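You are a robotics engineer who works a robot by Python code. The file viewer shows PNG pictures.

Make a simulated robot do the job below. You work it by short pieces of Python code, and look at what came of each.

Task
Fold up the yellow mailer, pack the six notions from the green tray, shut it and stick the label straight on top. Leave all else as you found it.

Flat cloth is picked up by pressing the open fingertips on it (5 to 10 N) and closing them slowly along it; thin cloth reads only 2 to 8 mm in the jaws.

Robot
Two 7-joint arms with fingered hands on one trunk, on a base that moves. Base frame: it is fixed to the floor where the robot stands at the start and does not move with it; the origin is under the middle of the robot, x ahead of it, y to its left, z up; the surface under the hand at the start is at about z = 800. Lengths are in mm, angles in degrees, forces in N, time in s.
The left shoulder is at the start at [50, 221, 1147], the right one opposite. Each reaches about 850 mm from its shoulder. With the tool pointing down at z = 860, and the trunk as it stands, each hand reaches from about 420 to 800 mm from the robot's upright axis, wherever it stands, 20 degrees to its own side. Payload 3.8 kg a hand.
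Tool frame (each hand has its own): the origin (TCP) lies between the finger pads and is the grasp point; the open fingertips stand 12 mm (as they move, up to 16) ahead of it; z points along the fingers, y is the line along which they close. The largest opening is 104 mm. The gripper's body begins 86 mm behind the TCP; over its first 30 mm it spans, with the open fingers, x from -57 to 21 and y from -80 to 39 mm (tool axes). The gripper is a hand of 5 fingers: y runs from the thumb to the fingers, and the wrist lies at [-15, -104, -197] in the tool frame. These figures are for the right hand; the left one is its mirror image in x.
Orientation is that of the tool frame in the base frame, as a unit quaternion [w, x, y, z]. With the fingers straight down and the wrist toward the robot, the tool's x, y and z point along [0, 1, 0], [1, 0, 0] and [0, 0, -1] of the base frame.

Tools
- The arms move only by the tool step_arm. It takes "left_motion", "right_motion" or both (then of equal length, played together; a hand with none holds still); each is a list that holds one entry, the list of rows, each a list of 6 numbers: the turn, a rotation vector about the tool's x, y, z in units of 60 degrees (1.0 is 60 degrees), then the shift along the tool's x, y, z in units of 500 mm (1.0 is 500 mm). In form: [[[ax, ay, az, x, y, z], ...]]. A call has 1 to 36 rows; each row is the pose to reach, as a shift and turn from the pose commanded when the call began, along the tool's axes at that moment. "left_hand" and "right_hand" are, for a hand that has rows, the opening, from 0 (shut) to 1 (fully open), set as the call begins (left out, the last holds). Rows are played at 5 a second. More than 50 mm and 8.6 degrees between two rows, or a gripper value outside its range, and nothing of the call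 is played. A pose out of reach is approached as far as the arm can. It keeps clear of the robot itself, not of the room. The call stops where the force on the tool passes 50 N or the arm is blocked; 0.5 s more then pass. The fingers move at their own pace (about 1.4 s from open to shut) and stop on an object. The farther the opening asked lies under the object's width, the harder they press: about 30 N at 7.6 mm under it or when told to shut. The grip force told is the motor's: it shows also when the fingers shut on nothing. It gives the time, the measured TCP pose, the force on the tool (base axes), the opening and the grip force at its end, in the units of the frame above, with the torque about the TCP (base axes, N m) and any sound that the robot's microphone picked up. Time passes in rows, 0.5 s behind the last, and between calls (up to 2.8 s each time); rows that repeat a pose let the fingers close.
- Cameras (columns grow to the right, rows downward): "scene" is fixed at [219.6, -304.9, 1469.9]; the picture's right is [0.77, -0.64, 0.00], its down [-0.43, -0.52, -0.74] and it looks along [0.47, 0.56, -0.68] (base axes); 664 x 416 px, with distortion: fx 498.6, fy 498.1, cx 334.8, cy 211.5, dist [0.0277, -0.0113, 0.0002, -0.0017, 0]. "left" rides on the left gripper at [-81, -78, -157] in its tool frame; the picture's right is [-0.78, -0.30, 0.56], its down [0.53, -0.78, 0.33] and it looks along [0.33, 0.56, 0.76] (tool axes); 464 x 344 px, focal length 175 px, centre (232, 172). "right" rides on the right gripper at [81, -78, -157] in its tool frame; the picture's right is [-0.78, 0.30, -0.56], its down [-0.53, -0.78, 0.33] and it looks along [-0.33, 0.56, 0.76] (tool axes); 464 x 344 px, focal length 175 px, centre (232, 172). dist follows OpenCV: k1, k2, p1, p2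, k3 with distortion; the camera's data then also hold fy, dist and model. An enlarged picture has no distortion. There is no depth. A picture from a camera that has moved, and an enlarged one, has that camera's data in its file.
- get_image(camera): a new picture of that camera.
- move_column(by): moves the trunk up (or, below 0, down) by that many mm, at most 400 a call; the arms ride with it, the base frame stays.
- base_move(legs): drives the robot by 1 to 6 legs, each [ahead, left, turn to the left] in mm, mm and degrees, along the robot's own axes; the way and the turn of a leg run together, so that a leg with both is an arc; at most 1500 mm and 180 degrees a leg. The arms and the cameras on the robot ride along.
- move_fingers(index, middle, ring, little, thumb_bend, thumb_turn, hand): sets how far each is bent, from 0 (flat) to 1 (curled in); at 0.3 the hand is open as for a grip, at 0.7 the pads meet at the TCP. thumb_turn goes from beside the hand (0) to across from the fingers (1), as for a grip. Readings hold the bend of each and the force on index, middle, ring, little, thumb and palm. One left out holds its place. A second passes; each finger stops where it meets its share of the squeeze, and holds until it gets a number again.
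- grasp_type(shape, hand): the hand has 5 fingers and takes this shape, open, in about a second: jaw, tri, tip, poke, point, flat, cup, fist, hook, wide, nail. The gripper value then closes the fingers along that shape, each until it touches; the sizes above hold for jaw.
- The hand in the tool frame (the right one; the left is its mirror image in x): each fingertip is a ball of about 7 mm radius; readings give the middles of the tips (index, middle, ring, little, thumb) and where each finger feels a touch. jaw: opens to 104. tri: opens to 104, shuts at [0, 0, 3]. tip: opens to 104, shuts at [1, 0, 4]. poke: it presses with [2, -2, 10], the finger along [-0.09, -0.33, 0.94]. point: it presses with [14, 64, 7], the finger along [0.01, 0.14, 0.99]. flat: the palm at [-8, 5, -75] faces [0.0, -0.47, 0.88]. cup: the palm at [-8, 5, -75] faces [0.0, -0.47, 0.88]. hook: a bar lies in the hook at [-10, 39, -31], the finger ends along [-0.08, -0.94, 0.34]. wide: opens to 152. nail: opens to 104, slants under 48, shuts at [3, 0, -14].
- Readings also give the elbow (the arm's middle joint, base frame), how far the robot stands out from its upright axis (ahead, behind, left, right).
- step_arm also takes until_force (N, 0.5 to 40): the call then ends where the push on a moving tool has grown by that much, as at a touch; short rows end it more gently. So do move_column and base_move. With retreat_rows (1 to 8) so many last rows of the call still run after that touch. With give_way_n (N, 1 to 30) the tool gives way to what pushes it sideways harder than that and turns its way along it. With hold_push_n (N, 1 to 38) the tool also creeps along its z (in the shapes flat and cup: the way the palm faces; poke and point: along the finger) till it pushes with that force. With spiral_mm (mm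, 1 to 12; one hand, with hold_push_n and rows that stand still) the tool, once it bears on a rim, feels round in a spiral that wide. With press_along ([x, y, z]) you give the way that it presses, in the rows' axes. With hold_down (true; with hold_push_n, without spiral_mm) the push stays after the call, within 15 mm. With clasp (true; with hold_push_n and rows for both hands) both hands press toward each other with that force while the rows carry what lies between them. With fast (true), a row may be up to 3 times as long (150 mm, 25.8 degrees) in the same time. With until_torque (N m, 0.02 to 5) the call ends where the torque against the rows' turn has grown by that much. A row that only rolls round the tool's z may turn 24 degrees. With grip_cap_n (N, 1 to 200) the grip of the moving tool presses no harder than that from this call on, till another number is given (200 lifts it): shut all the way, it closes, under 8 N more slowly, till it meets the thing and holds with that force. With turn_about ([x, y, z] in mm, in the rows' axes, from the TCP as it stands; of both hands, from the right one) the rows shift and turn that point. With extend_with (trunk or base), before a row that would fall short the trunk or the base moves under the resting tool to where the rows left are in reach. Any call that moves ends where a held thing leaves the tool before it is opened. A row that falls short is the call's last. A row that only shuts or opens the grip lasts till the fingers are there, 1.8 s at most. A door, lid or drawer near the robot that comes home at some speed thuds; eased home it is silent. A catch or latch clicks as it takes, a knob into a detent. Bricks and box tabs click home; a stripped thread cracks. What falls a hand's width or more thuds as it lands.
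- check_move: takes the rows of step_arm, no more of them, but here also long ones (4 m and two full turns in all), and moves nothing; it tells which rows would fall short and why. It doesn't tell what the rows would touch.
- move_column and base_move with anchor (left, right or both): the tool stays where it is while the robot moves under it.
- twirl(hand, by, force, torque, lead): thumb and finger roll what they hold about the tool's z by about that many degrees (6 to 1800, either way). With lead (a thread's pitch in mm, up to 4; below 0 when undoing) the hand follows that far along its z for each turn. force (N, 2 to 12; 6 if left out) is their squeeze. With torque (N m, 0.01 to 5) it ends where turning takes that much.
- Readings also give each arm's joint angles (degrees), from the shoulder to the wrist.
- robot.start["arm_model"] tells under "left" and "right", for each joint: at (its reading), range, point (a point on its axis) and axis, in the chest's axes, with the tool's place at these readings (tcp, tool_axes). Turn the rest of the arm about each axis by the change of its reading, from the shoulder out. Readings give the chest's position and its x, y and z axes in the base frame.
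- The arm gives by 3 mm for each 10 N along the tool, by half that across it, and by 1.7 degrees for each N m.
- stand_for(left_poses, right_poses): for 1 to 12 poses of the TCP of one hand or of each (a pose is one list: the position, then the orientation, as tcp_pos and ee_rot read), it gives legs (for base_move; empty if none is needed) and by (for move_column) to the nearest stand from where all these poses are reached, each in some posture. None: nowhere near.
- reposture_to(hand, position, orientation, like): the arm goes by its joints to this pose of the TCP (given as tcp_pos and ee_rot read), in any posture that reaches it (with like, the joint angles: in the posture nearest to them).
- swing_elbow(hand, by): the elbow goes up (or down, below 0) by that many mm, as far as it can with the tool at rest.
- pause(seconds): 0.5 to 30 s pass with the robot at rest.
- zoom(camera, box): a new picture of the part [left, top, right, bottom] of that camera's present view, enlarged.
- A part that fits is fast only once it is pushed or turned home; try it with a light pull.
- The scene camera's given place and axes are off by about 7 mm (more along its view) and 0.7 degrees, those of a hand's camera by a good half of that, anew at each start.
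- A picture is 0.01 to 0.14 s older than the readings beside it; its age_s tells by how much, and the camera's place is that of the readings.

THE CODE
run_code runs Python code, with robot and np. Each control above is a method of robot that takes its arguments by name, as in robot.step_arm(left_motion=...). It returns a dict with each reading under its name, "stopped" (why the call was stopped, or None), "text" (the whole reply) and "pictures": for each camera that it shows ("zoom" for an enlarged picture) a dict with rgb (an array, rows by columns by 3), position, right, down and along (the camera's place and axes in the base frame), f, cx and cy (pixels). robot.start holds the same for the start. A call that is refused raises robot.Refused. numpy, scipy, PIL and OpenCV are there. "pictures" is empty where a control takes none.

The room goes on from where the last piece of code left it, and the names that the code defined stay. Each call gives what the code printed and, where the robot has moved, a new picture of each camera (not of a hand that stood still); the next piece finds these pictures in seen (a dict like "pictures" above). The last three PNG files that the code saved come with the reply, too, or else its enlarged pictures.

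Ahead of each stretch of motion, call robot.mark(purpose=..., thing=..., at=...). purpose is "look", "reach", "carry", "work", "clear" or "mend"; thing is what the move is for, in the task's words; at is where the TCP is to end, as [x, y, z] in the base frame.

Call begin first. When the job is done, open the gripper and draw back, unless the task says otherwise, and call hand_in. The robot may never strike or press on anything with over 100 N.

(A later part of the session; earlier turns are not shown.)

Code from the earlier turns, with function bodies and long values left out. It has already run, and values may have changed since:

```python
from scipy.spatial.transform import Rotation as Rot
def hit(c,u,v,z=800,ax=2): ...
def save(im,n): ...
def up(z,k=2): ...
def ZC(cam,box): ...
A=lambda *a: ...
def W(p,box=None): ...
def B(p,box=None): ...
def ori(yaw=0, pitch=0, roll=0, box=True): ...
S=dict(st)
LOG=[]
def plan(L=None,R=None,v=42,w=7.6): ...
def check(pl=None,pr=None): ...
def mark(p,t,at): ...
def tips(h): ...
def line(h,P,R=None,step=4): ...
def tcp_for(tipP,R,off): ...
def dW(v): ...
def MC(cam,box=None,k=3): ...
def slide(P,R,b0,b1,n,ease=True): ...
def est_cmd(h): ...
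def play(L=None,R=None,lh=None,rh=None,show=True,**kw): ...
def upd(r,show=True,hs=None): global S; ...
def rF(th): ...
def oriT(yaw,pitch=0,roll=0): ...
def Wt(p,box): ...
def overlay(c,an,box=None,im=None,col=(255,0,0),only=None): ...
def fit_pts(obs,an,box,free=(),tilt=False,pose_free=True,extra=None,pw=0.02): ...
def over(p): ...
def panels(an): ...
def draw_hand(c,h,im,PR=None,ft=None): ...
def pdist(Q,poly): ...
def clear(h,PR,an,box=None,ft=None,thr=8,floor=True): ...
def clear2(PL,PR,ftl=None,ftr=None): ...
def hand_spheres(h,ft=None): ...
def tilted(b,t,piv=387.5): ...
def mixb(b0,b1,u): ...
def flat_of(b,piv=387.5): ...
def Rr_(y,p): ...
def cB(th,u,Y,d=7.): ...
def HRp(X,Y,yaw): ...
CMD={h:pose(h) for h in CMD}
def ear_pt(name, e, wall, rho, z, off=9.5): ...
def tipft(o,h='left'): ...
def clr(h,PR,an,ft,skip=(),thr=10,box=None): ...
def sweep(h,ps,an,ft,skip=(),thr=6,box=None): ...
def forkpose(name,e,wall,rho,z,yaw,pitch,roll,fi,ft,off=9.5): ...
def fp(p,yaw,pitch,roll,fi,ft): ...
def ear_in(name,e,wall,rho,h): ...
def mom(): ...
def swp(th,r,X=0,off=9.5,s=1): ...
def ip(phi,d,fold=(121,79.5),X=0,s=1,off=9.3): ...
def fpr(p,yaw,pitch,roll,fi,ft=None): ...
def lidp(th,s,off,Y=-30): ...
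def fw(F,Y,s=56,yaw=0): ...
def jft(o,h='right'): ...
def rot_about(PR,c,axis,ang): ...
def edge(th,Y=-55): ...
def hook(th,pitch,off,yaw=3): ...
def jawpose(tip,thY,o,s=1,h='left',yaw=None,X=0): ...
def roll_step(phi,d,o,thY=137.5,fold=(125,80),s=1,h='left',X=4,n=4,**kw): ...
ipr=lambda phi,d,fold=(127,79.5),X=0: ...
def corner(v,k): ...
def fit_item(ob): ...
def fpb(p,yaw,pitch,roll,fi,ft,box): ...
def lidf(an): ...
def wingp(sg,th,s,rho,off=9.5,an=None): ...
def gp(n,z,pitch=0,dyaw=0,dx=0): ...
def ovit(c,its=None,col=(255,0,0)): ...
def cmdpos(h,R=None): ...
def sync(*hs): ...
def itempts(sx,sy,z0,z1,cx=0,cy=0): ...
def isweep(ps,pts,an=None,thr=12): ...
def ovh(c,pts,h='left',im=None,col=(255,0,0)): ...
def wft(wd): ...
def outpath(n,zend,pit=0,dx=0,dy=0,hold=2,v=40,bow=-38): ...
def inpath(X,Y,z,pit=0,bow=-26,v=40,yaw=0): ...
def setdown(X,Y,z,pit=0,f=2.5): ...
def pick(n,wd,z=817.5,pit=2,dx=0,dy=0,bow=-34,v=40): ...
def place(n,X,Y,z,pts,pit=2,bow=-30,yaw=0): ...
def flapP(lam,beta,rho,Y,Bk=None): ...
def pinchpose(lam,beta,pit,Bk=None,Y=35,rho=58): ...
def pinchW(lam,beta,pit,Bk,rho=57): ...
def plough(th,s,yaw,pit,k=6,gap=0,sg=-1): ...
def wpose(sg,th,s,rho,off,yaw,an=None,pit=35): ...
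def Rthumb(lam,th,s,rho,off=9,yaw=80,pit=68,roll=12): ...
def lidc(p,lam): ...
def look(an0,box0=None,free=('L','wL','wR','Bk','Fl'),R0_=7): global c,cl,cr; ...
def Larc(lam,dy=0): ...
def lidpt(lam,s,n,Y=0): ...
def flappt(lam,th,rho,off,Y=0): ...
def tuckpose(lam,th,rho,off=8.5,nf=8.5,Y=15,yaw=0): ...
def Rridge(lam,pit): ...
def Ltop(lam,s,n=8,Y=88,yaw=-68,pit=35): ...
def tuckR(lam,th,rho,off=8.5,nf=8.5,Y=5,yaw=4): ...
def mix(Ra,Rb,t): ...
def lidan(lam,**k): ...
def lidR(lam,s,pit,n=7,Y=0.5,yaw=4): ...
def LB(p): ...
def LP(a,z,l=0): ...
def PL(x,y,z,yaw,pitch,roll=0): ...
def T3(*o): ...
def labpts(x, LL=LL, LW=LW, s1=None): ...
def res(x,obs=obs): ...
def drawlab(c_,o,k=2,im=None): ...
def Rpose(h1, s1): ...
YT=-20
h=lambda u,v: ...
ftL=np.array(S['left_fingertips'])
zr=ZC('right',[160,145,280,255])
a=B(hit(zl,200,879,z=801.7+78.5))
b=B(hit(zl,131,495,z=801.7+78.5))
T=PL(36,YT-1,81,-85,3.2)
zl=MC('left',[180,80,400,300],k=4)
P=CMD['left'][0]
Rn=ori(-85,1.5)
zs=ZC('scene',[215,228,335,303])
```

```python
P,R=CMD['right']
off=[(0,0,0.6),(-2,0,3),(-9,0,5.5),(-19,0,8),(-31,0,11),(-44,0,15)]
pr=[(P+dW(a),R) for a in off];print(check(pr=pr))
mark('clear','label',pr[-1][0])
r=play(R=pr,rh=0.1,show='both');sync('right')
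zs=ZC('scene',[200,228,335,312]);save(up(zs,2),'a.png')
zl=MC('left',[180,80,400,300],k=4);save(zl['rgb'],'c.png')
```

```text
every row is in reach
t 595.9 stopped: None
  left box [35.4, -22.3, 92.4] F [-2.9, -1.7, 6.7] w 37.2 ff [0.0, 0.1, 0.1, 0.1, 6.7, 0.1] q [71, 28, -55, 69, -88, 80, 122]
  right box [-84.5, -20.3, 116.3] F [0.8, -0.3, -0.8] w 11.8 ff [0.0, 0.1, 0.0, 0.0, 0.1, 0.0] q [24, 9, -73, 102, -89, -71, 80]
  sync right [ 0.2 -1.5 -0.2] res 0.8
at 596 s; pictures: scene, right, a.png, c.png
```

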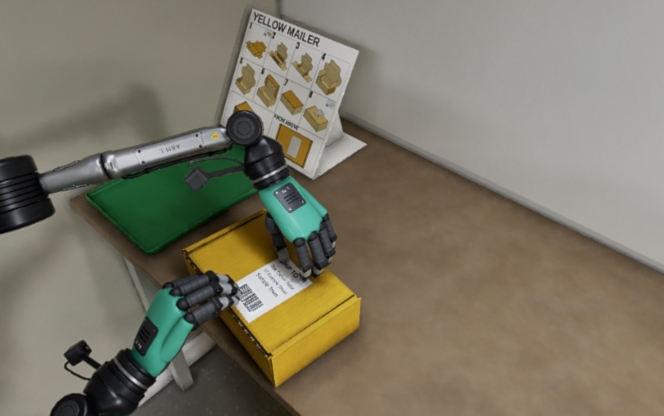

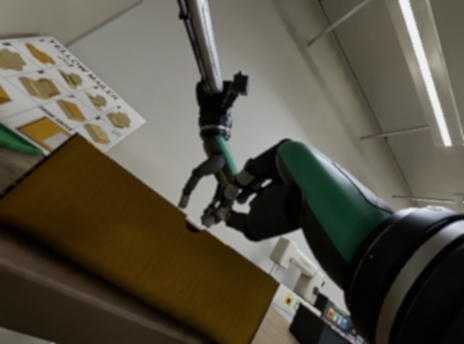

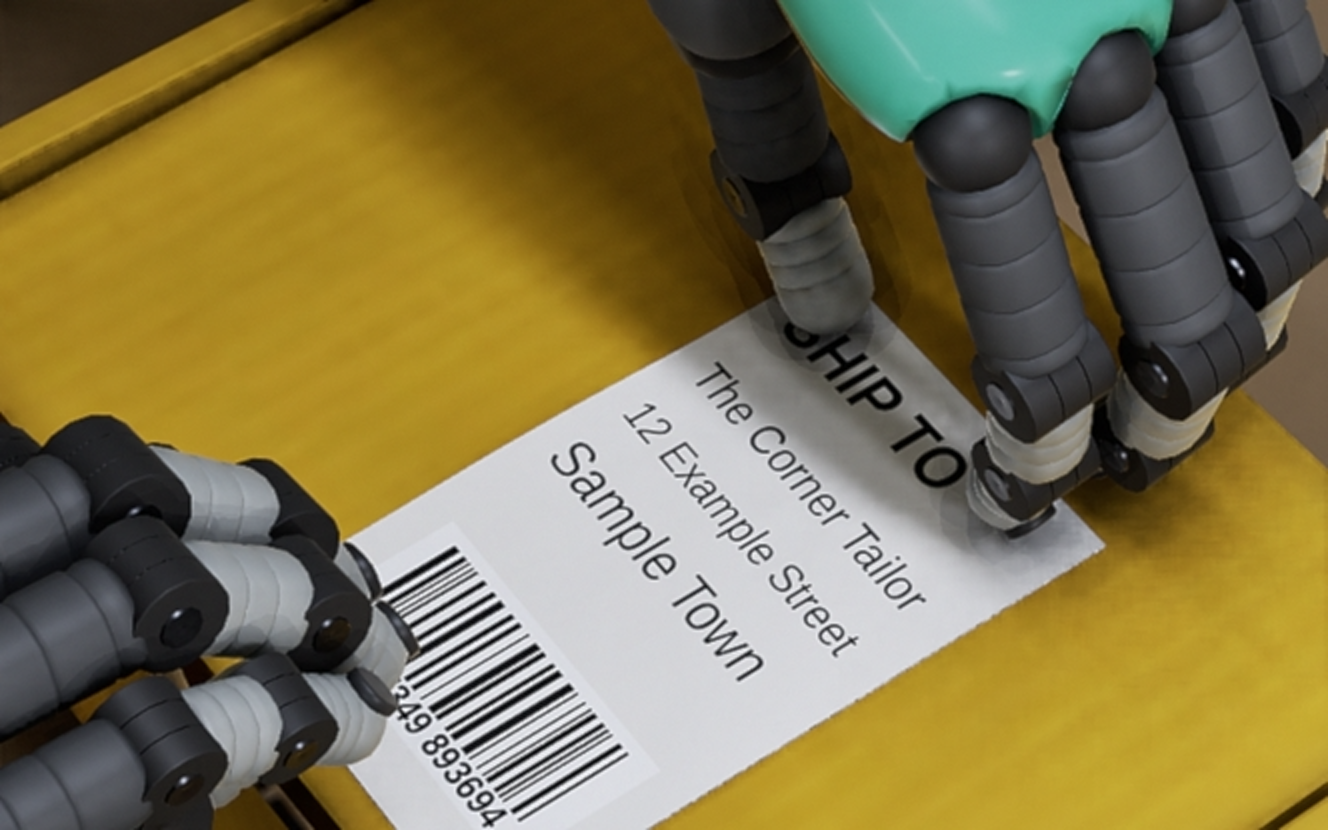

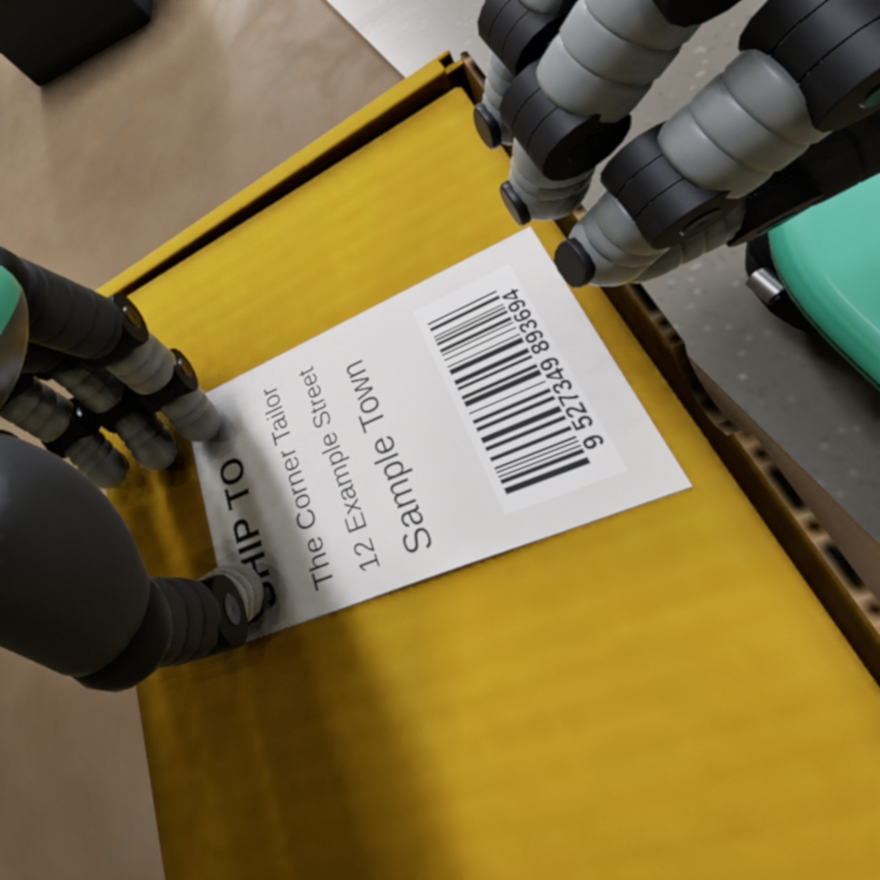

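```python
print(tips('left'),S['left_fingertips'])
for z in (78.5,80,82):
    Z_=801.7+z
    nl=B(hit(zl,692,487,z=Z_));nr=B(hit(zl,530,227,z=Z_));ml=B(hit(zl,260,636,z=Z_));fr=B(hit(zs,*h(1106,545),z=Z_));er=B(hit(zs,*h(655,828),z=Z_));e1=B(hit(zs,*h(775,297),z=Z_));e2=B(hit(zs,*h(345,541),z=Z_))
    print(z,'nL',np.round(nl,1),'nR',np.round(nr,1),'leftedge',np.round(ml,1),'| fR',np.round(fr,1),'rightedge',np.round(er,1),'left edge',np.round(e1,1),np.round(e2,1))
c=MC('scene',[160,180,400,400],k=4);save(c['rgb'],'s.png')
zr=ZC('right',[150,165,270,265]);save(up(zr,2),'b.png')
print(r['text'])
```

```text
[[ 31.4 -47.8  88.7]
 [ 48.7 -46.2  88.2]
 [ 64.9 -45.9  92.1]
 [ 80.1 -45.8 105.1]
 [ 34.7   5.6  89.4]] [[-6.2, 25.0, 4.3], [11.1, 24.9, 4.7], [27.3, 26.2, 0.8], [42.4, 27.8, -12.2], [1.9, -27.9, 2.3]]
78.5 nL [-70.5  14.8  78.5] nR [-72.  -60.1  78.5] leftedge [35.6 11.5 78.5] | fR [ 41.  -60.4  78.5] rightedge [-43.8 -60.7  78.5] left edge [30.6 15.5 78.5] [-51.1  15.6  78.5]
80 nL [-70.3  15.1  80. ] nR [-71.9 -59.1  80. ] leftedge [34.8 11.9 80. ] | fR [ 40.3 -61.4  80. ] rightedge [-44.3 -61.7  80. ] left edge [29.9 14.3 80. ] [-51.6  14.4  80. ]
82 nL [-70.2  15.6  82. ] nR [-71.7 -57.8  82. ] leftedge [33.7 12.3 82. ] | fR [ 39.3 -62.7  82. ] rightedge [-45.  -63.1  82. ] left edge [29.  12.7 82. ] [-52.2  12.9  82. ]
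clock: 595.9
left_tcp_pos: [512.0, 122.5, 894.1]
left_ee_rot: [0.012, 0.999, 0.031, -0.002]
left_ft_force: [-2.9, -1.6, 6.7]
left_still pressing with: 7
left_wrist_torque: [0.19, 0.06, 0.07]
left_gripper_width: 37.2
left_grasp_force: 0.1
left_shape: wide
left_bend: [0.56, 0.56, 0.56, 0.56, 0.55, 1.0]
left_finger forces: [0.0, 0.1, 0.1, 0.1, 6.7, 0.1]
left_fingertips: [[-6.2, 25.0, 4.3], [11.1, 24.9, 4.7], [27.3, 26.2, 0.8], [42.4, 27.8, -12.2], [1.9, -27.9, 2.3]]
left_touch: [-, -, -, -, [-3.0, -31.4, 11.8]]
left_joint angles: [71.4, 27.5, -54.8, 68.6, -87.7, 79.8, 121.6]
left_elbow: [220.9, 363.6, 1042.4]
right_tcp_pos: [392.2, 127.9, 918.0]
right_ee_rot: [0.448, 0.53, 0.612, 0.379]
right_ft_force: [0.8, -0.3, -0.8]
right_wrist_torque: [0.02, -0.01, 0.01]
right_gripper_width: 11.8
right_grasp_force: 0.1
right_shape: jaw
right_bend: [0.67, 0.65, 0.66, 0.66, 0.65, 1.0]
right_finger forces: [0.0, 0.1, 0.0, 0.0, 0.1, 0.0]
right_fingertips: [[6.2, 11.8, 3.9], [-10.7, 11.7, 4.2], [-28.5, 12.5, 0.1], [-41.7, 15.3, -12.0], [-0.2, -12.5, 3.1]]
right_joint angles: [24.1, 9.3, -72.7, 101.6, -88.8, -71.1, 79.7]
right_elbow: [91.1, -217.7, 868.1]
right joints allow a turn about the tool's z of: [50.0, -240.0]
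trunk travel left (down, up): [-227.0, 229.0]
robot x, y, heading: [-59.4, 14.5, 2.8]
stands out: [641.0, 362.0, 414.0, 318.0]
chest position: [-49.1, 13.7, 1154.4]
chest axes: [[0.9892, 0.0507, -0.1378], [-0.0512, 0.9987, 0.0002], [0.1377, 0.0069, 0.9905]]
at 596 s; pictures: s.png, b.png
```

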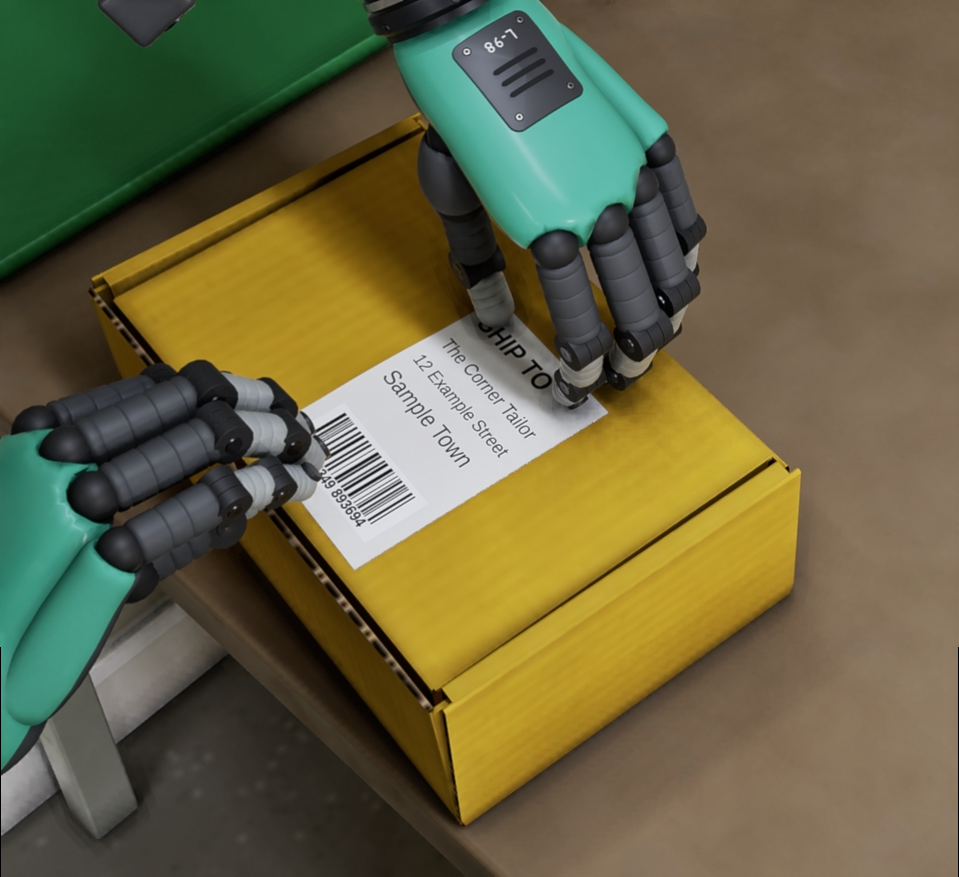

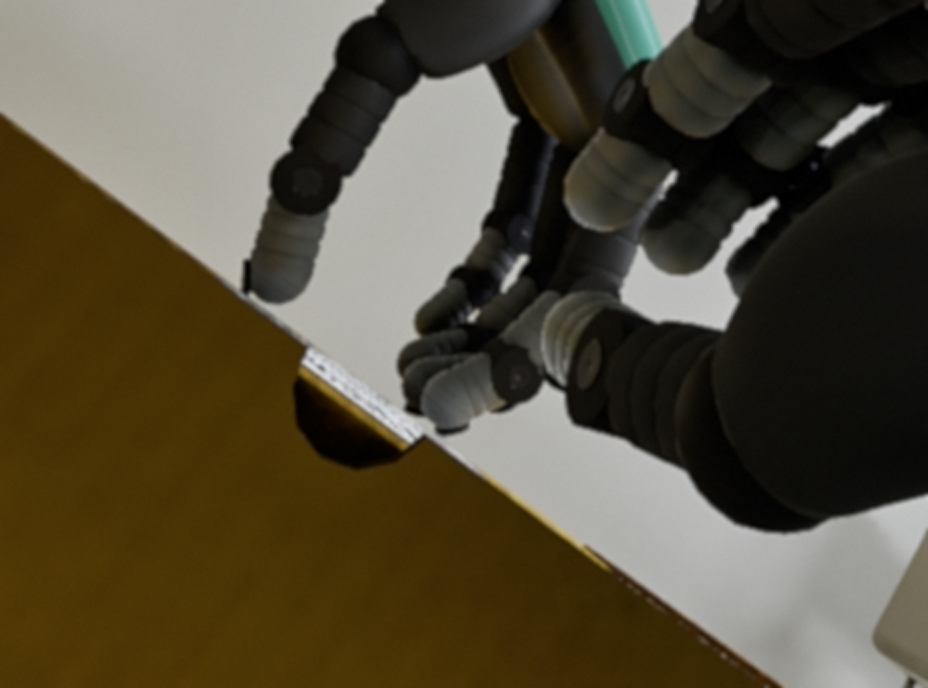

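```python
z1=ZC('left',[225,195,305,255]);save(up(z1,2),'a.png')
z2=ZC('scene',[262,252,322,298]);save(up(z2,2),'b.png')
z3=ZC('right',[172,188,222,228]);save(up(z3,2),'c.png')
for L_ in LOG[-4:]: print(L_.get('clock'),L_.get('left_touch'),L_.get('left_fingertips')[4],L_.get('left_ft_force'),[k for k in L_ if 'sound' in k or 'hear' in k])
```

```text
589.8 None [0.6, -26.6, 1.9] [-0.7, 0.5, -0.9] []
591.7 [None, None, None, None, [-3.5, -30.2, 11.7]] [-0.3, -26.2, 2.9] [-0.2, 1.2, 1.5] []
592.6 [None, None, None, None, [-2.4, -28.8, 12.8]] [-0.3, -26.2, 2.9] [0.0, 0.4, 7.0] []
595.9 [None, None, None, None, [-3.0, -31.4, 11.8]] [1.9, -27.9, 2.3] [-2.9, -1.6, 6.7] []
at 596 s; pictures: a.png, b.png, c.png
```

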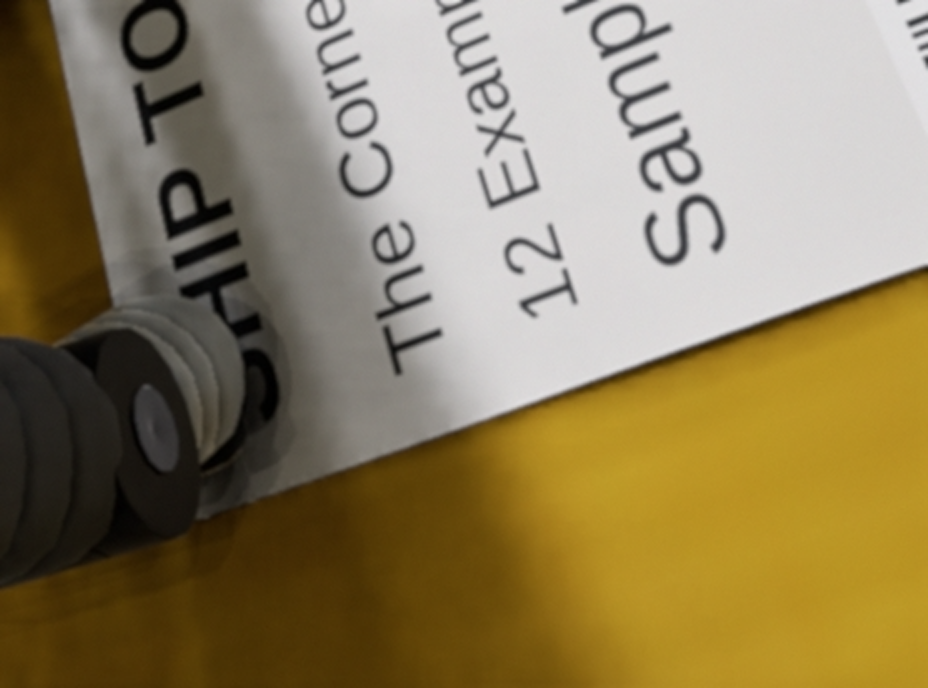

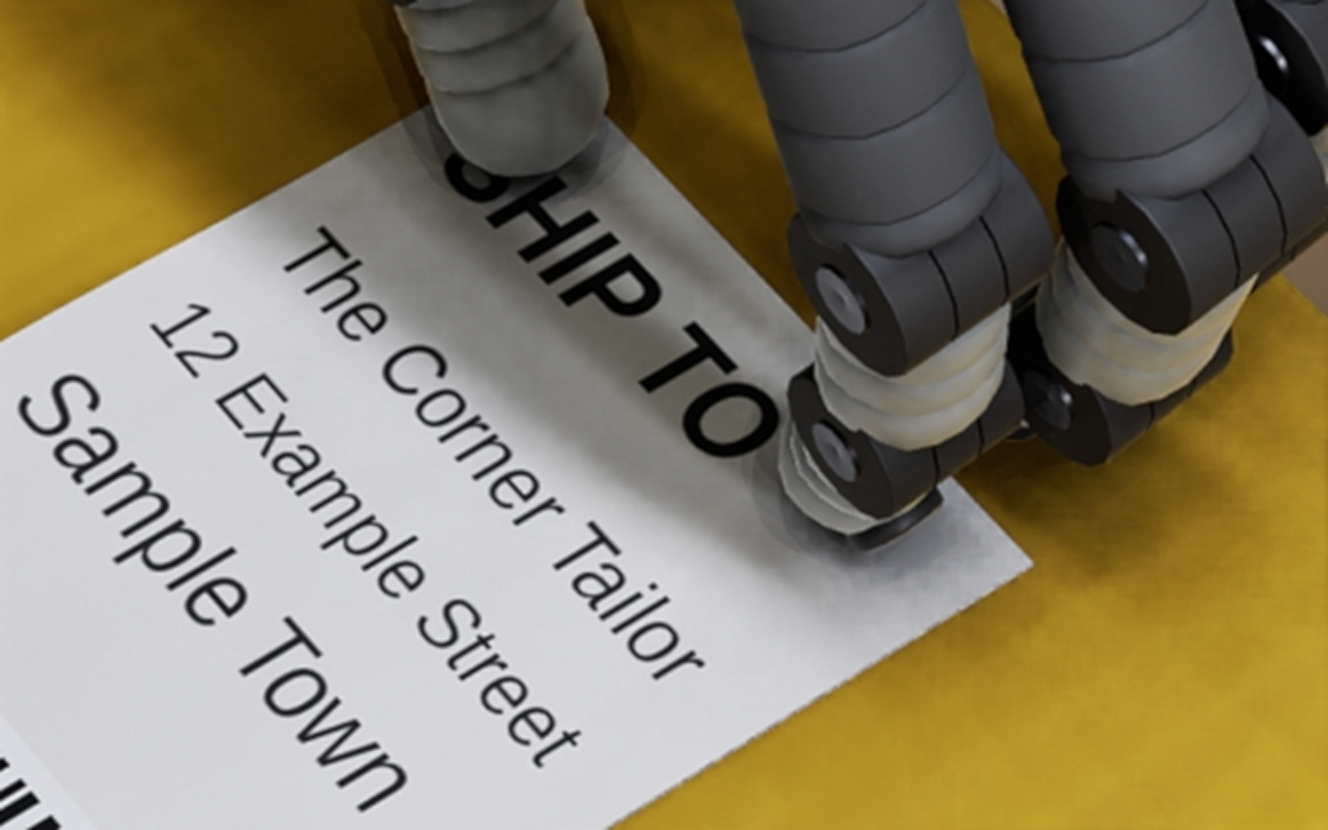

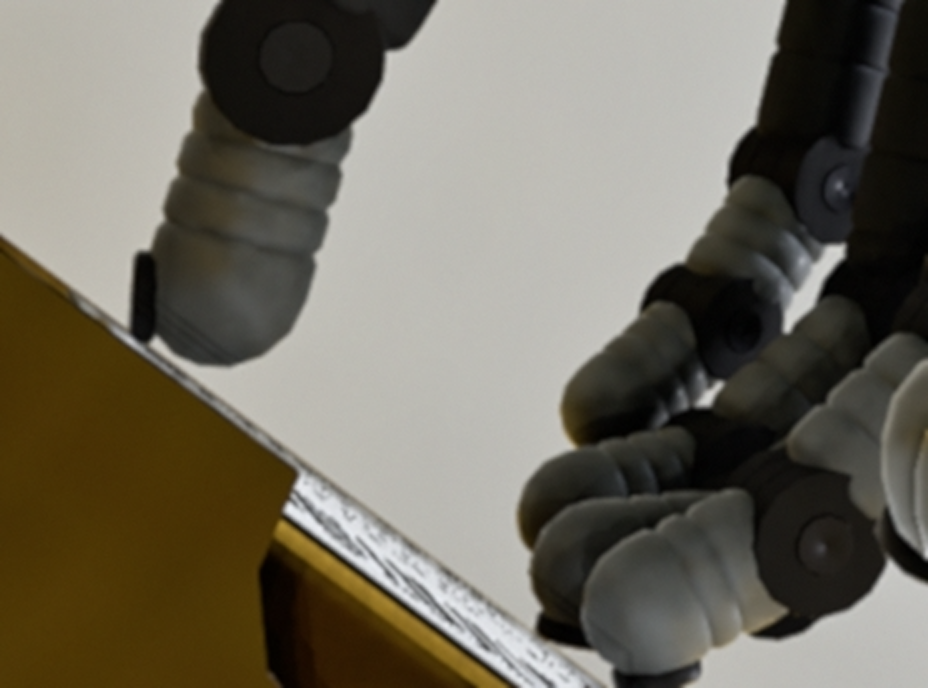

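```python
print([ (L_.get('left_fingertips')) for L_ in LOG if L_.get('left_shape')=='flat'][:1],[ (L_.get('right_fingertips')) for L_ in LOG if L_.get('right_shape')=='flat'][:1])
sync('left')
wL=[PL(35,-21,103,-85,2),PL(28,5,112,-87,7)]
wR=[PL(-108,-45,135,2,66),PL(-128,-125,165,6,60)]
pl,pr=plan(L=wL,R=wR,v=22,w=6);print(len(pl),check(pl,pr))
print([np.round(B(p[0])).tolist() for p in pl]);print([round(np.linalg.norm(P+R@A(-15,-104,-197)-A(-2,-207,1147))) for P,R in pr])
```

```text
[[[-10.8, 91.2, -18.7], [9.8, 104.3, -16.5], [32.3, 93.8, -20.0], [53.7, 73.8, -33.6], [-48.2, 50.9, -43.7]]] []
  sync left [-0.5  0.1 -0.5] res 0.5
7 every row is in reach
[[35.0, -21.0, 94.0], [35.0, -21.0, 100.0], [35.0, -21.0, 105.0], [34.0, -17.0, 108.0], [32.0, -10.0, 110.0], [30.0, -2.0, 112.0], [28.0, 5.0, 112.0]]
[423, 405, 382, 357, 332, 310, 292]
at 596 s; pictures: scene
```

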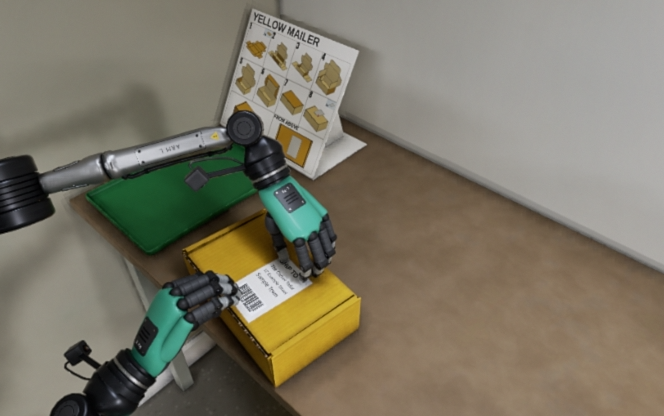

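```python
ftF=A(0,0,0)*0+np.array([[-10.8,91.2,-18.7],[9.8,104.3,-16.5],[32.3,93.8,-20.0],[53.7,73.8,-33.6],[-48.2,50.9,-43.7]])
TA=fp(A(5,-30,86),-90,11,0,1,ftF);print('press pose',np.round(B(TA[0]),1),[np.round(B(TA[0]+TA[1]@t),1).tolist() for t in ftF])
wL=[PL(35,-21,103,-85,2),PL(12,35,110,-88,7)]
wR=[PL(-106,-45,130,2,67),PL(-118,-130,142,2,67)]
pl,pr=plan(L=wL,R=wR,v=24,w=6);print(len(pl),check(pl,pr))
print([np.round(B(p[0])).tolist() for p in pl]);d=[round(np.linalg.norm(P+R@A(-15,-104,-197)-A(-2,-207,1147))) for P,R in pr];print(d)
print([clear2(a,b,ftL,np.array(S['right_fingertips']))[2] for a,b in zip(pl,pr)])
assert min(d)>305
mark('clear','label',pl[-1][0])
r=play(L=pl,R=pr);sync()
mark('reach','label',TA[0])
upd(robot.grasp_type(shape='flat',hand='left'),hs=['left']);sync('left')
print(S['left_fingertips'],tips('left'))
c=MC('scene',[160,180,400,400],k=4);save(c['rgb'],'s.png')
zl=MC('left',[120,60,440,340],k=3);save(zl['rgb'],'c.png')
```

```text
press pose [-4.8 69.2 49.9] [[-15.6, -16.7, 85.7], [5.0, -30.0, 86.0], [27.5, -19.0, 87.4], [48.9, 3.2, 97.0], [-53.0, 27.6, 102.5]]
6 every row is in reach
[[35.0, -21.0, 100.0], [34.0, -19.0, 105.0], [31.0, -12.0, 107.0], [25.0, 2.0, 109.0], [18.0, 19.0, 110.0], [12.0, 35.0, 110.0]]
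[424, 405, 387, 367, 349, 334]
[104, 111, 114, 120, 134, 154]
t 598.3 stopped: None
  left box [12.3, 36.0, 110.0] F [-0.4, -0.1, -0.3] w 35.6 ff [0.0, 0.0, 0.0, 0.0, 0.0, 0.1] q [68, 37, -49, 74, -79, 84, 115]
  right box [-118.5, -130.2, 139.8] F [-0.2, -0.0, -0.6] w 11.8 ff [0.0, 0.1, 0.0, 0.0, 0.0, 0.1] q [15, 28, -69, 126, -85, -74, 81]
   right off last row by [-0.5 -0.2 -2.2] 0.4
  sync left [0.4 0.2 0.6] res 0.8
  sync right [ 0.7 -0.1  1.8] res 0.8
t 599.2 stopped: None
  left box [12.2, 35.9, 110.0] F [-0.4, -0.7, 0.2] w 95.8 ff [0.1, 0.1, 0.0, 0.0, 0.0, 0.0] q [68, 37, -49, 74, -79, 84, 115]
  sync left [ 0.2  0.2 -0.1] res 1.1
[[-10.7, 90.8, -19.0], [11.4, 103.2, -15.4], [32.4, 95.3, -20.4], [54.6, 70.7, -29.6], [-45.8, 53.1, -45.5]] [[  5.1 -52.4 139.6]
 [ 27.7 -64.3 137.4]
 [ 48.4 -55.  141.4]
 [ 69.5 -28.6 147.6]
 [-31.5 -13.3 161.6]]
at 599 s; pictures: scene, right, left, s.png, c.png
```

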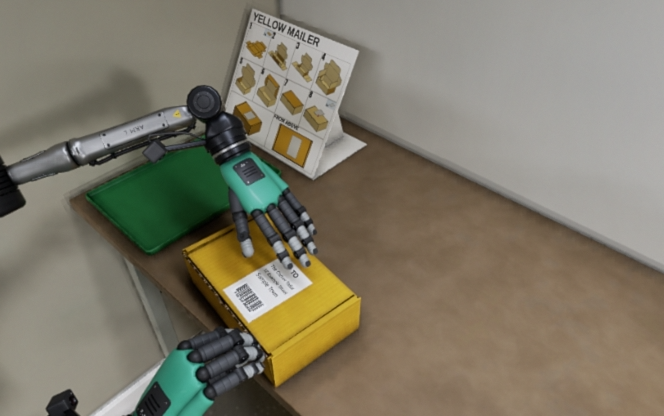

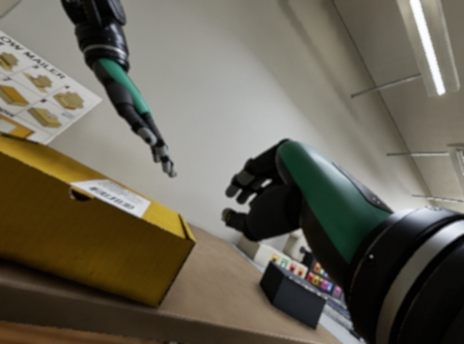

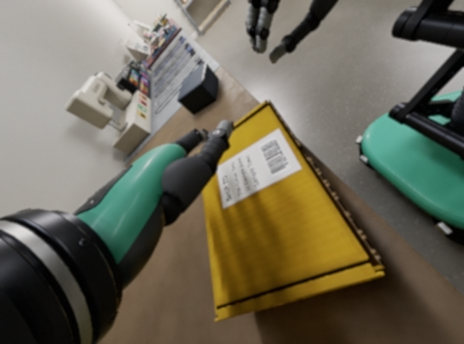

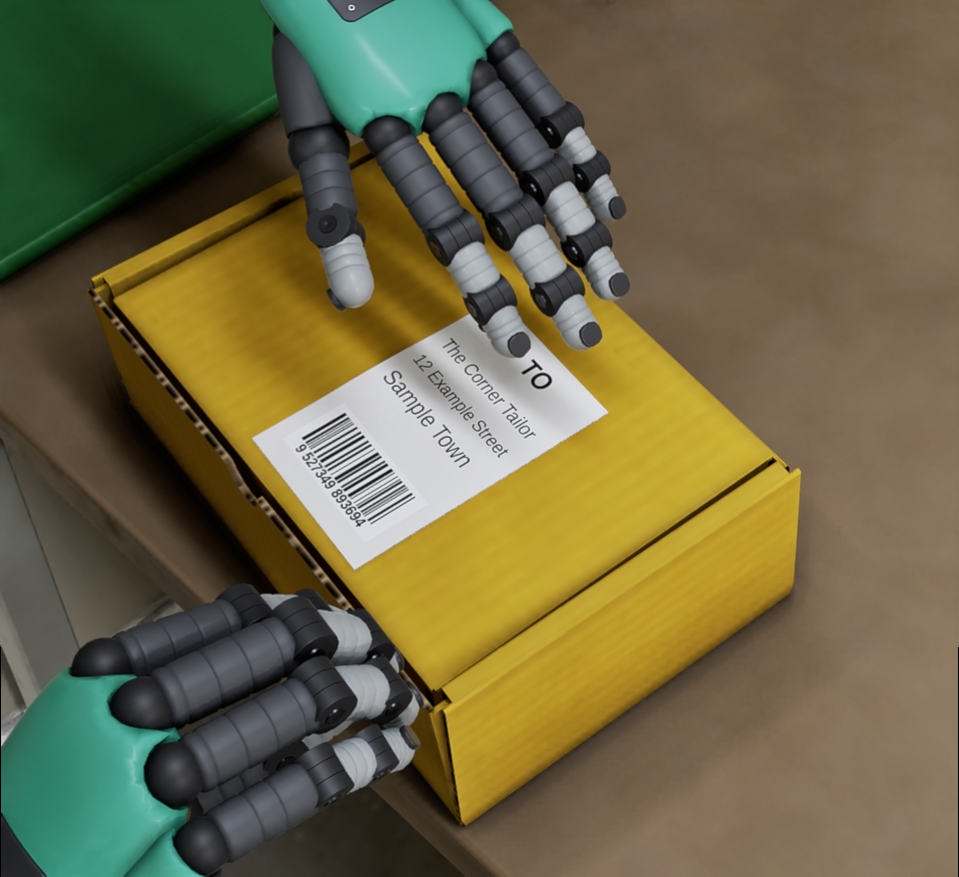

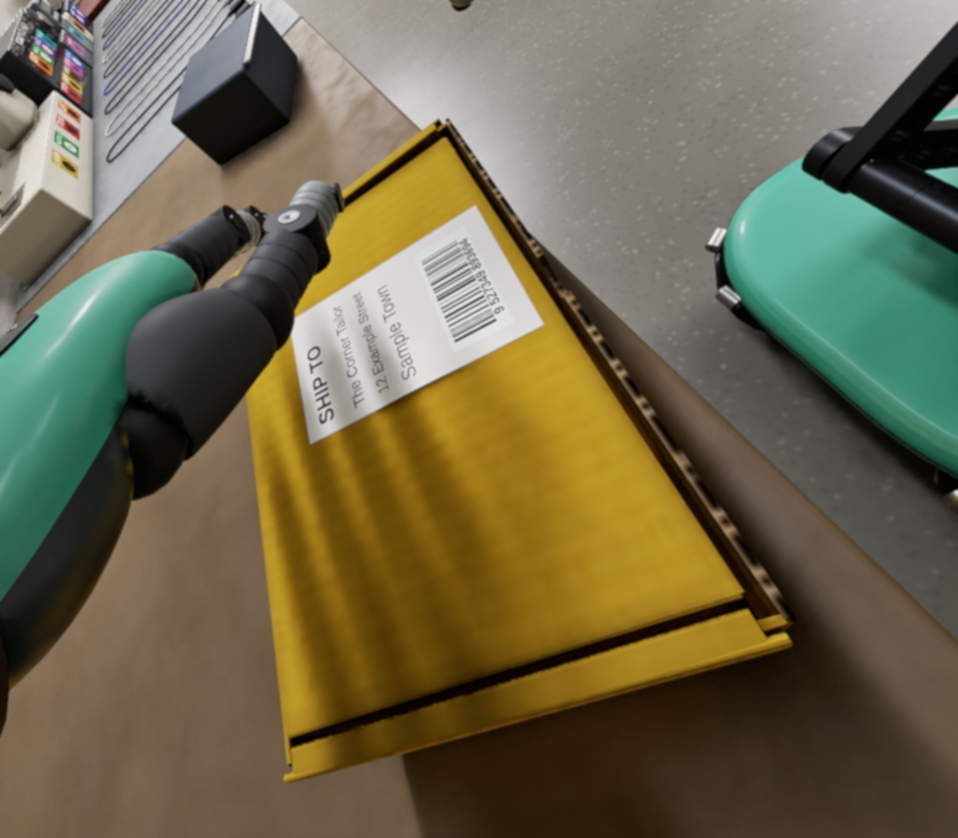

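```python
def labscene(c_,pts,z=78.8): return [np.round(B(hit(c_,*uv,z=801.7+z)),1)[:2].tolist() for uv in pts]
print(labscene(c,((252,438),(355,569),(607,411))),labscene(zl,((543,324),(476,206),(310,444))))
c_ref=c
ftF=(ftF+np.array(S['left_fingertips']))/2
def LF(x,y,z,pit=16,rl=2):
    R=ori(-90,pit)@Rot.from_rotvec(np.radians(rl)*(ori(-90,pit).T@dW(A(0,1,0)))).as_matrix()
    return tcp_for(W(A(x,y,z)),R,ftF[1]),R
T=LF(2,-30,86);print([np.round(B(T[0]+T[1]@t),1).tolist() for t in ftF])
pl,_=plan(L=[LF(6,-34,110,14),LF(2,-30,92)],v=20,w=6);print(len(pl),check(pl=pl))
print([np.round(B(p[0]+p[1]@ftF[1])).tolist() for p in pl])
mark('reach','label',T[0])
r=play(L=pl);sync('left')
T=LF(2,-30,81)
r=play(L=line('left',T[0],T[1],step=1.3),until_force=1.0);sync('left')
print(tips('left'),S['left_touch'])
c=MC('scene',[160,180,400,400],k=4);save(c['rgb'],'s.png')
```

```text
[[-72.5, 15.3], [-74.0, -60.3], [40.8, -59.9]] [[-69.9, 15.6], [-71.8, -58.4], [44.6, 11.1]]
[[-19.4, -16.9, 86.0], [2.0, -30.0, 86.0], [23.8, -20.0, 86.8], [45.7, 4.6, 90.8], [-55.1, 27.6, 101.3]]
5 every row is in reach
[[21.0, -55.0, 133.0], [14.0, -44.0, 125.0], [8.0, -36.0, 114.0], [4.0, -32.0, 103.0], [2.0, -30.0, 92.0]]
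t 600.7 stopped: None
  left box [-9.5, 65.7, 46.1] F [0.3, 0.6, -0.7] w 0.1 ff [0.0, 0.0, 0.0, 0.0, 0.0, 0.1] q [58, 39, -46, 67, -71, 84, 100]
   left off last row by [ 0.6  0.3 -2.4] 0.1
  sync left [-1.1  0.1  1.7] res 0.7
t 602.6 stopped: None
  left box [-8.6, 65.3, 39.0] F [-0.3, 0.7, -0.5] w 0.1 ff [0.0, 0.0, 0.1, 0.0, 0.0, 0.0] q [58, 38, -46, 66, -72, 83, 99]
  sync left [ 0.4 -0.3 -0. ] res 0.8
[[-18.4 -21.   88.8]
 [  3.  -30.9  87.1]
 [ 26.9 -22.   87.9]
 [ 49.    2.1  93.4]
 [-46.5  24.  101.4]] [None, None, None, None, [-3.0, -31.4, 11.8]]
at 603 s; pictures: scene, left, s.png
```

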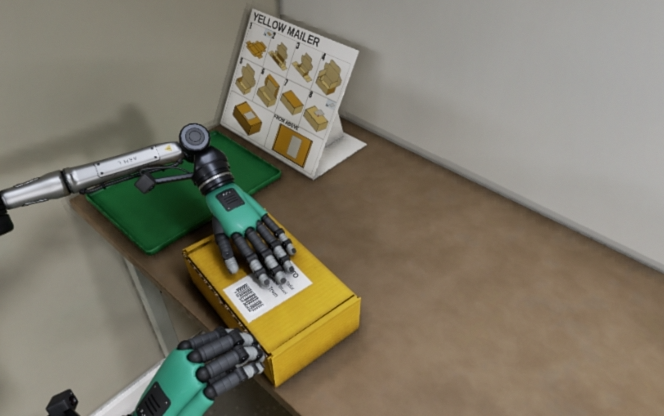

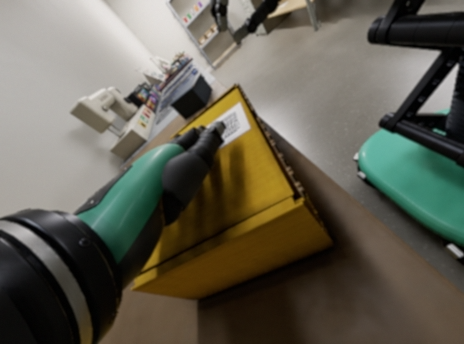

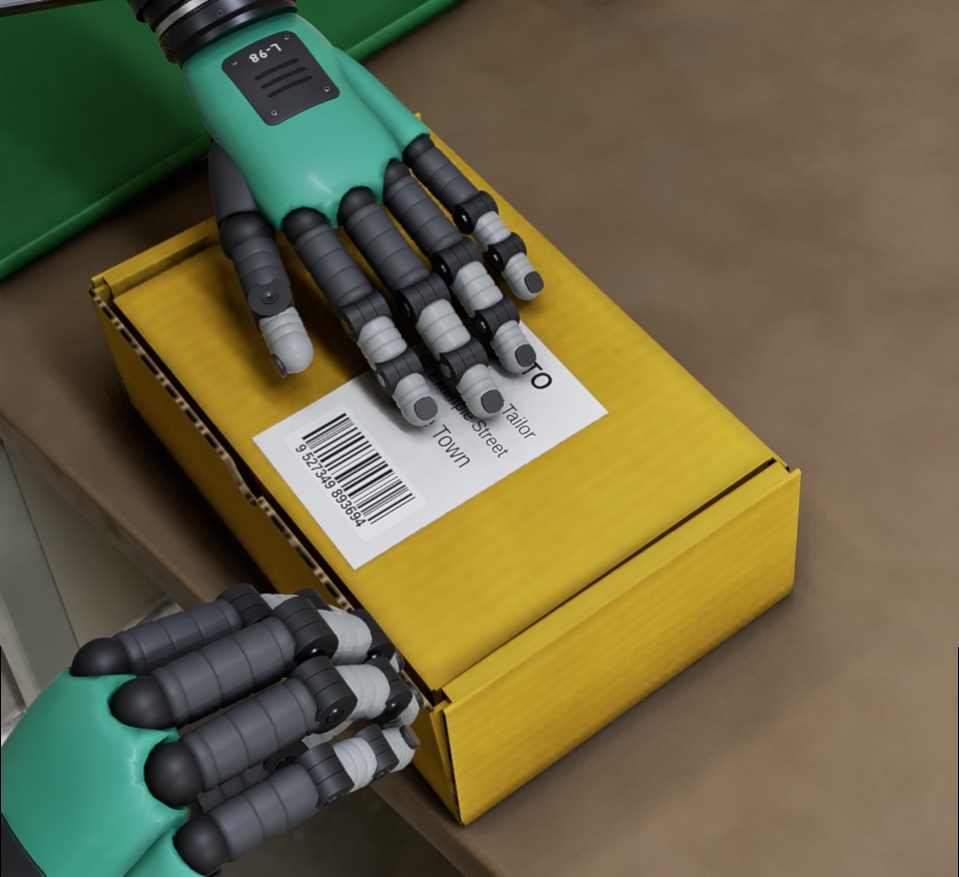

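```python
P,R=CMD['left'];ftF=np.array(S['left_fingertips'])
pl=[(P+dW(A(x,0,-0.8)),R) for x in (0,0,1.5,4.5,8,11,13)]
mark('work','label',pl[-1][0])
r=play(L=pl,hold_push_n=1.3,press_along=(R.T@A(0,0,-1)).tolist());sync('left')
print(tips('left'),r.get('left_touch'))
c=MC('scene',[160,180,400,400],k=4);save(c['rgb'],'s.png')
d=np.abs(c['rgb'].astype(int)-c_ref['rgb'].astype(int)).sum(2);save(np.clip(d*2,0,255).astype(np.uint8),'d.png')
```

```text
t 604.5 stopped: None
  left box [3.6, 64.9, 36.1] F [0.0, -0.5, 2.1] w 0.1 ff [0.1, 0.8, 0.9, 0.0, 0.1, 0.1] q [60, 36, -47, 61, -72, 84, 97]
   left off last row by [ 0.3 -0.1 -1.1] 0.1
  sync left [-0.4  0.6 -0.9] res 0.7
[[ -6.6 -21.1  86.2]
 [ 15.4 -32.5  85.3]
 [ 37.5 -22.2  84.3]
 [ 61.    1.8  90.8]
 [-34.5  24.   98.6]] [None, [10.8, 105.7, -13.5], [33.3, 95.4, -17.5], None, None]
at 605 s; pictures: scene, left, s.png, d.png
```

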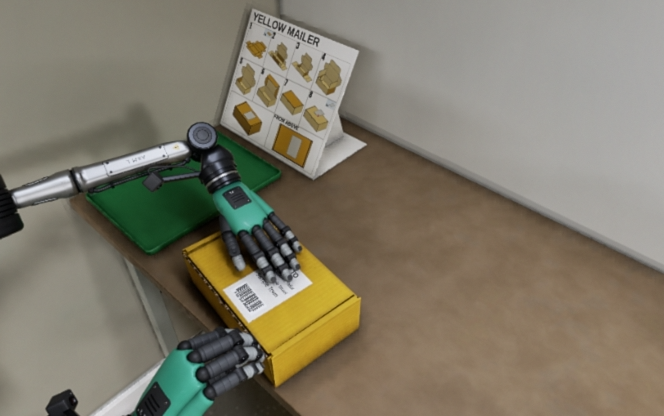

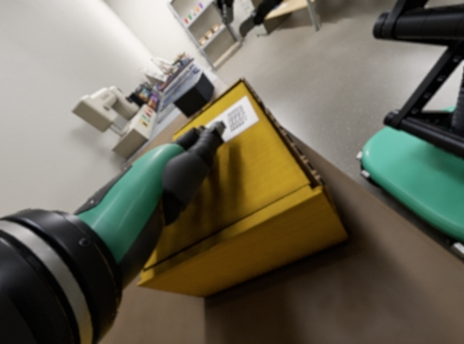

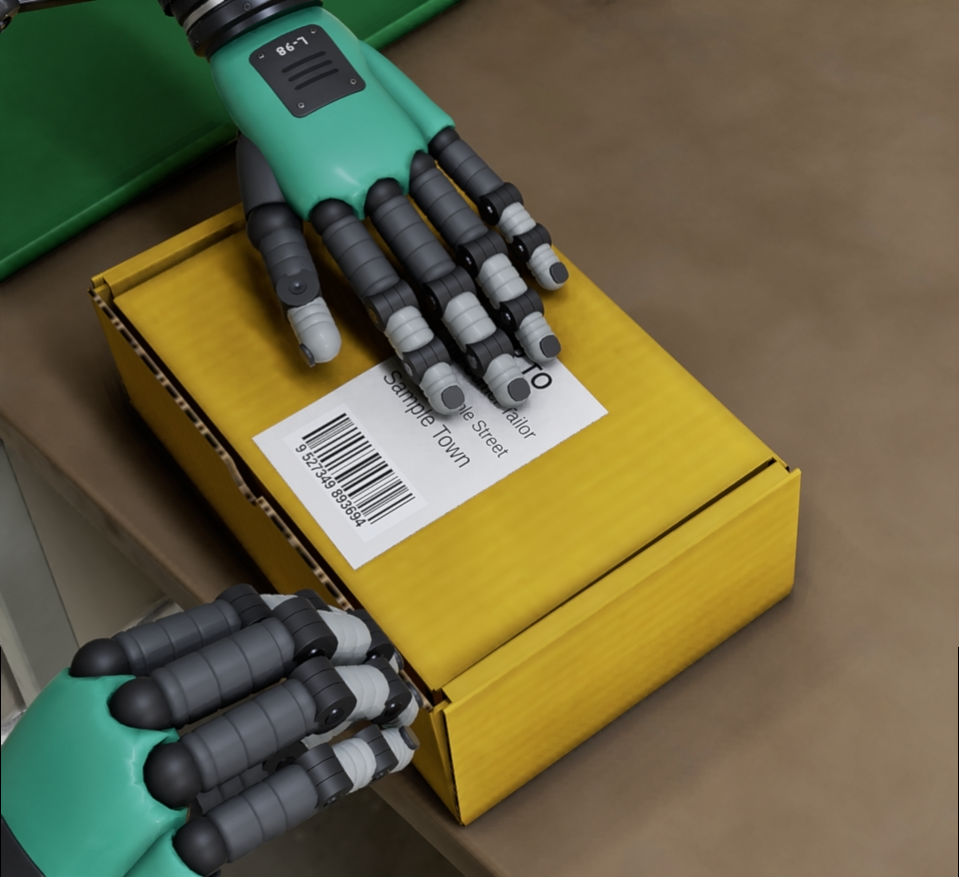

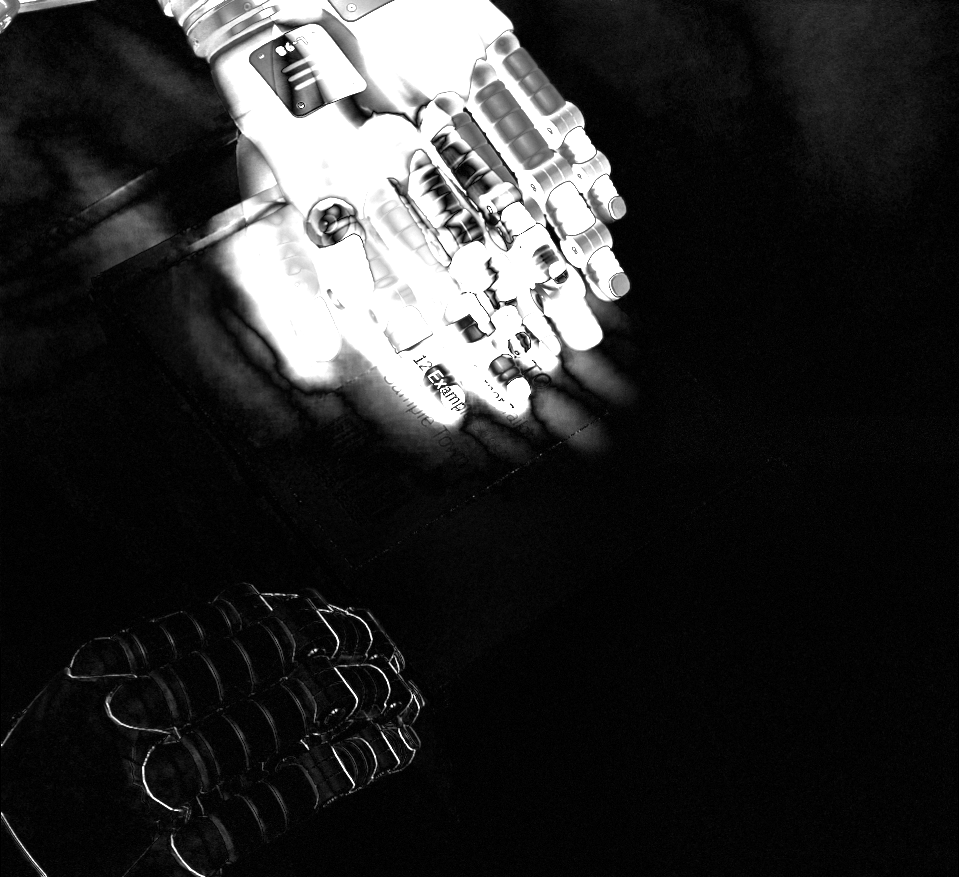

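```python
P,R=CMD['left']
pl=[(P+dW(A(x,0,0)),R) for x in (2,4.5,7,8.5)]
mark('work','label',pl[-1][0])
r=play(L=pl,hold_push_n=2.0,press_along=(R.T@A(0,0,-1)).tolist());sync('left')
print(tips('left'),r.get('left_touch'))
c=MC('scene',[160,180,400,400],k=4);save(c['rgb'],'s.png')
d=np.abs(c['rgb'].astype(int)-c_ref['rgb'].astype(int)).sum(2);save(np.clip(d*2,0,255).astype(np.uint8),'d.png')
```

```text
t 605.8 stopped: None
  left box [11.8, 65.5, 34.7] F [-1.0, -0.0, 1.5] w 0.1 ff [0.0, 1.1, 0.8, 0.1, 0.0, 0.0] q [62, 34, -47, 57, -72, 85, 96]
   left off last row by [ 0.2 -0.1 -0.4] 0.1
  sync left [-0.2 -0.1 -0.1] res 0.7
[[  1.6 -20.5  85. ]
 [ 23.8 -31.4  84.2]
 [ 46.2 -21.8  84.2]
 [ 69.2   2.4  89.5]
 [-26.3  24.7  97.3]] [None, [11.0, 105.7, -14.4], [33.1, 96.8, -18.8], None, None]
at 606 s; pictures: scene, left, s.png, d.png
```

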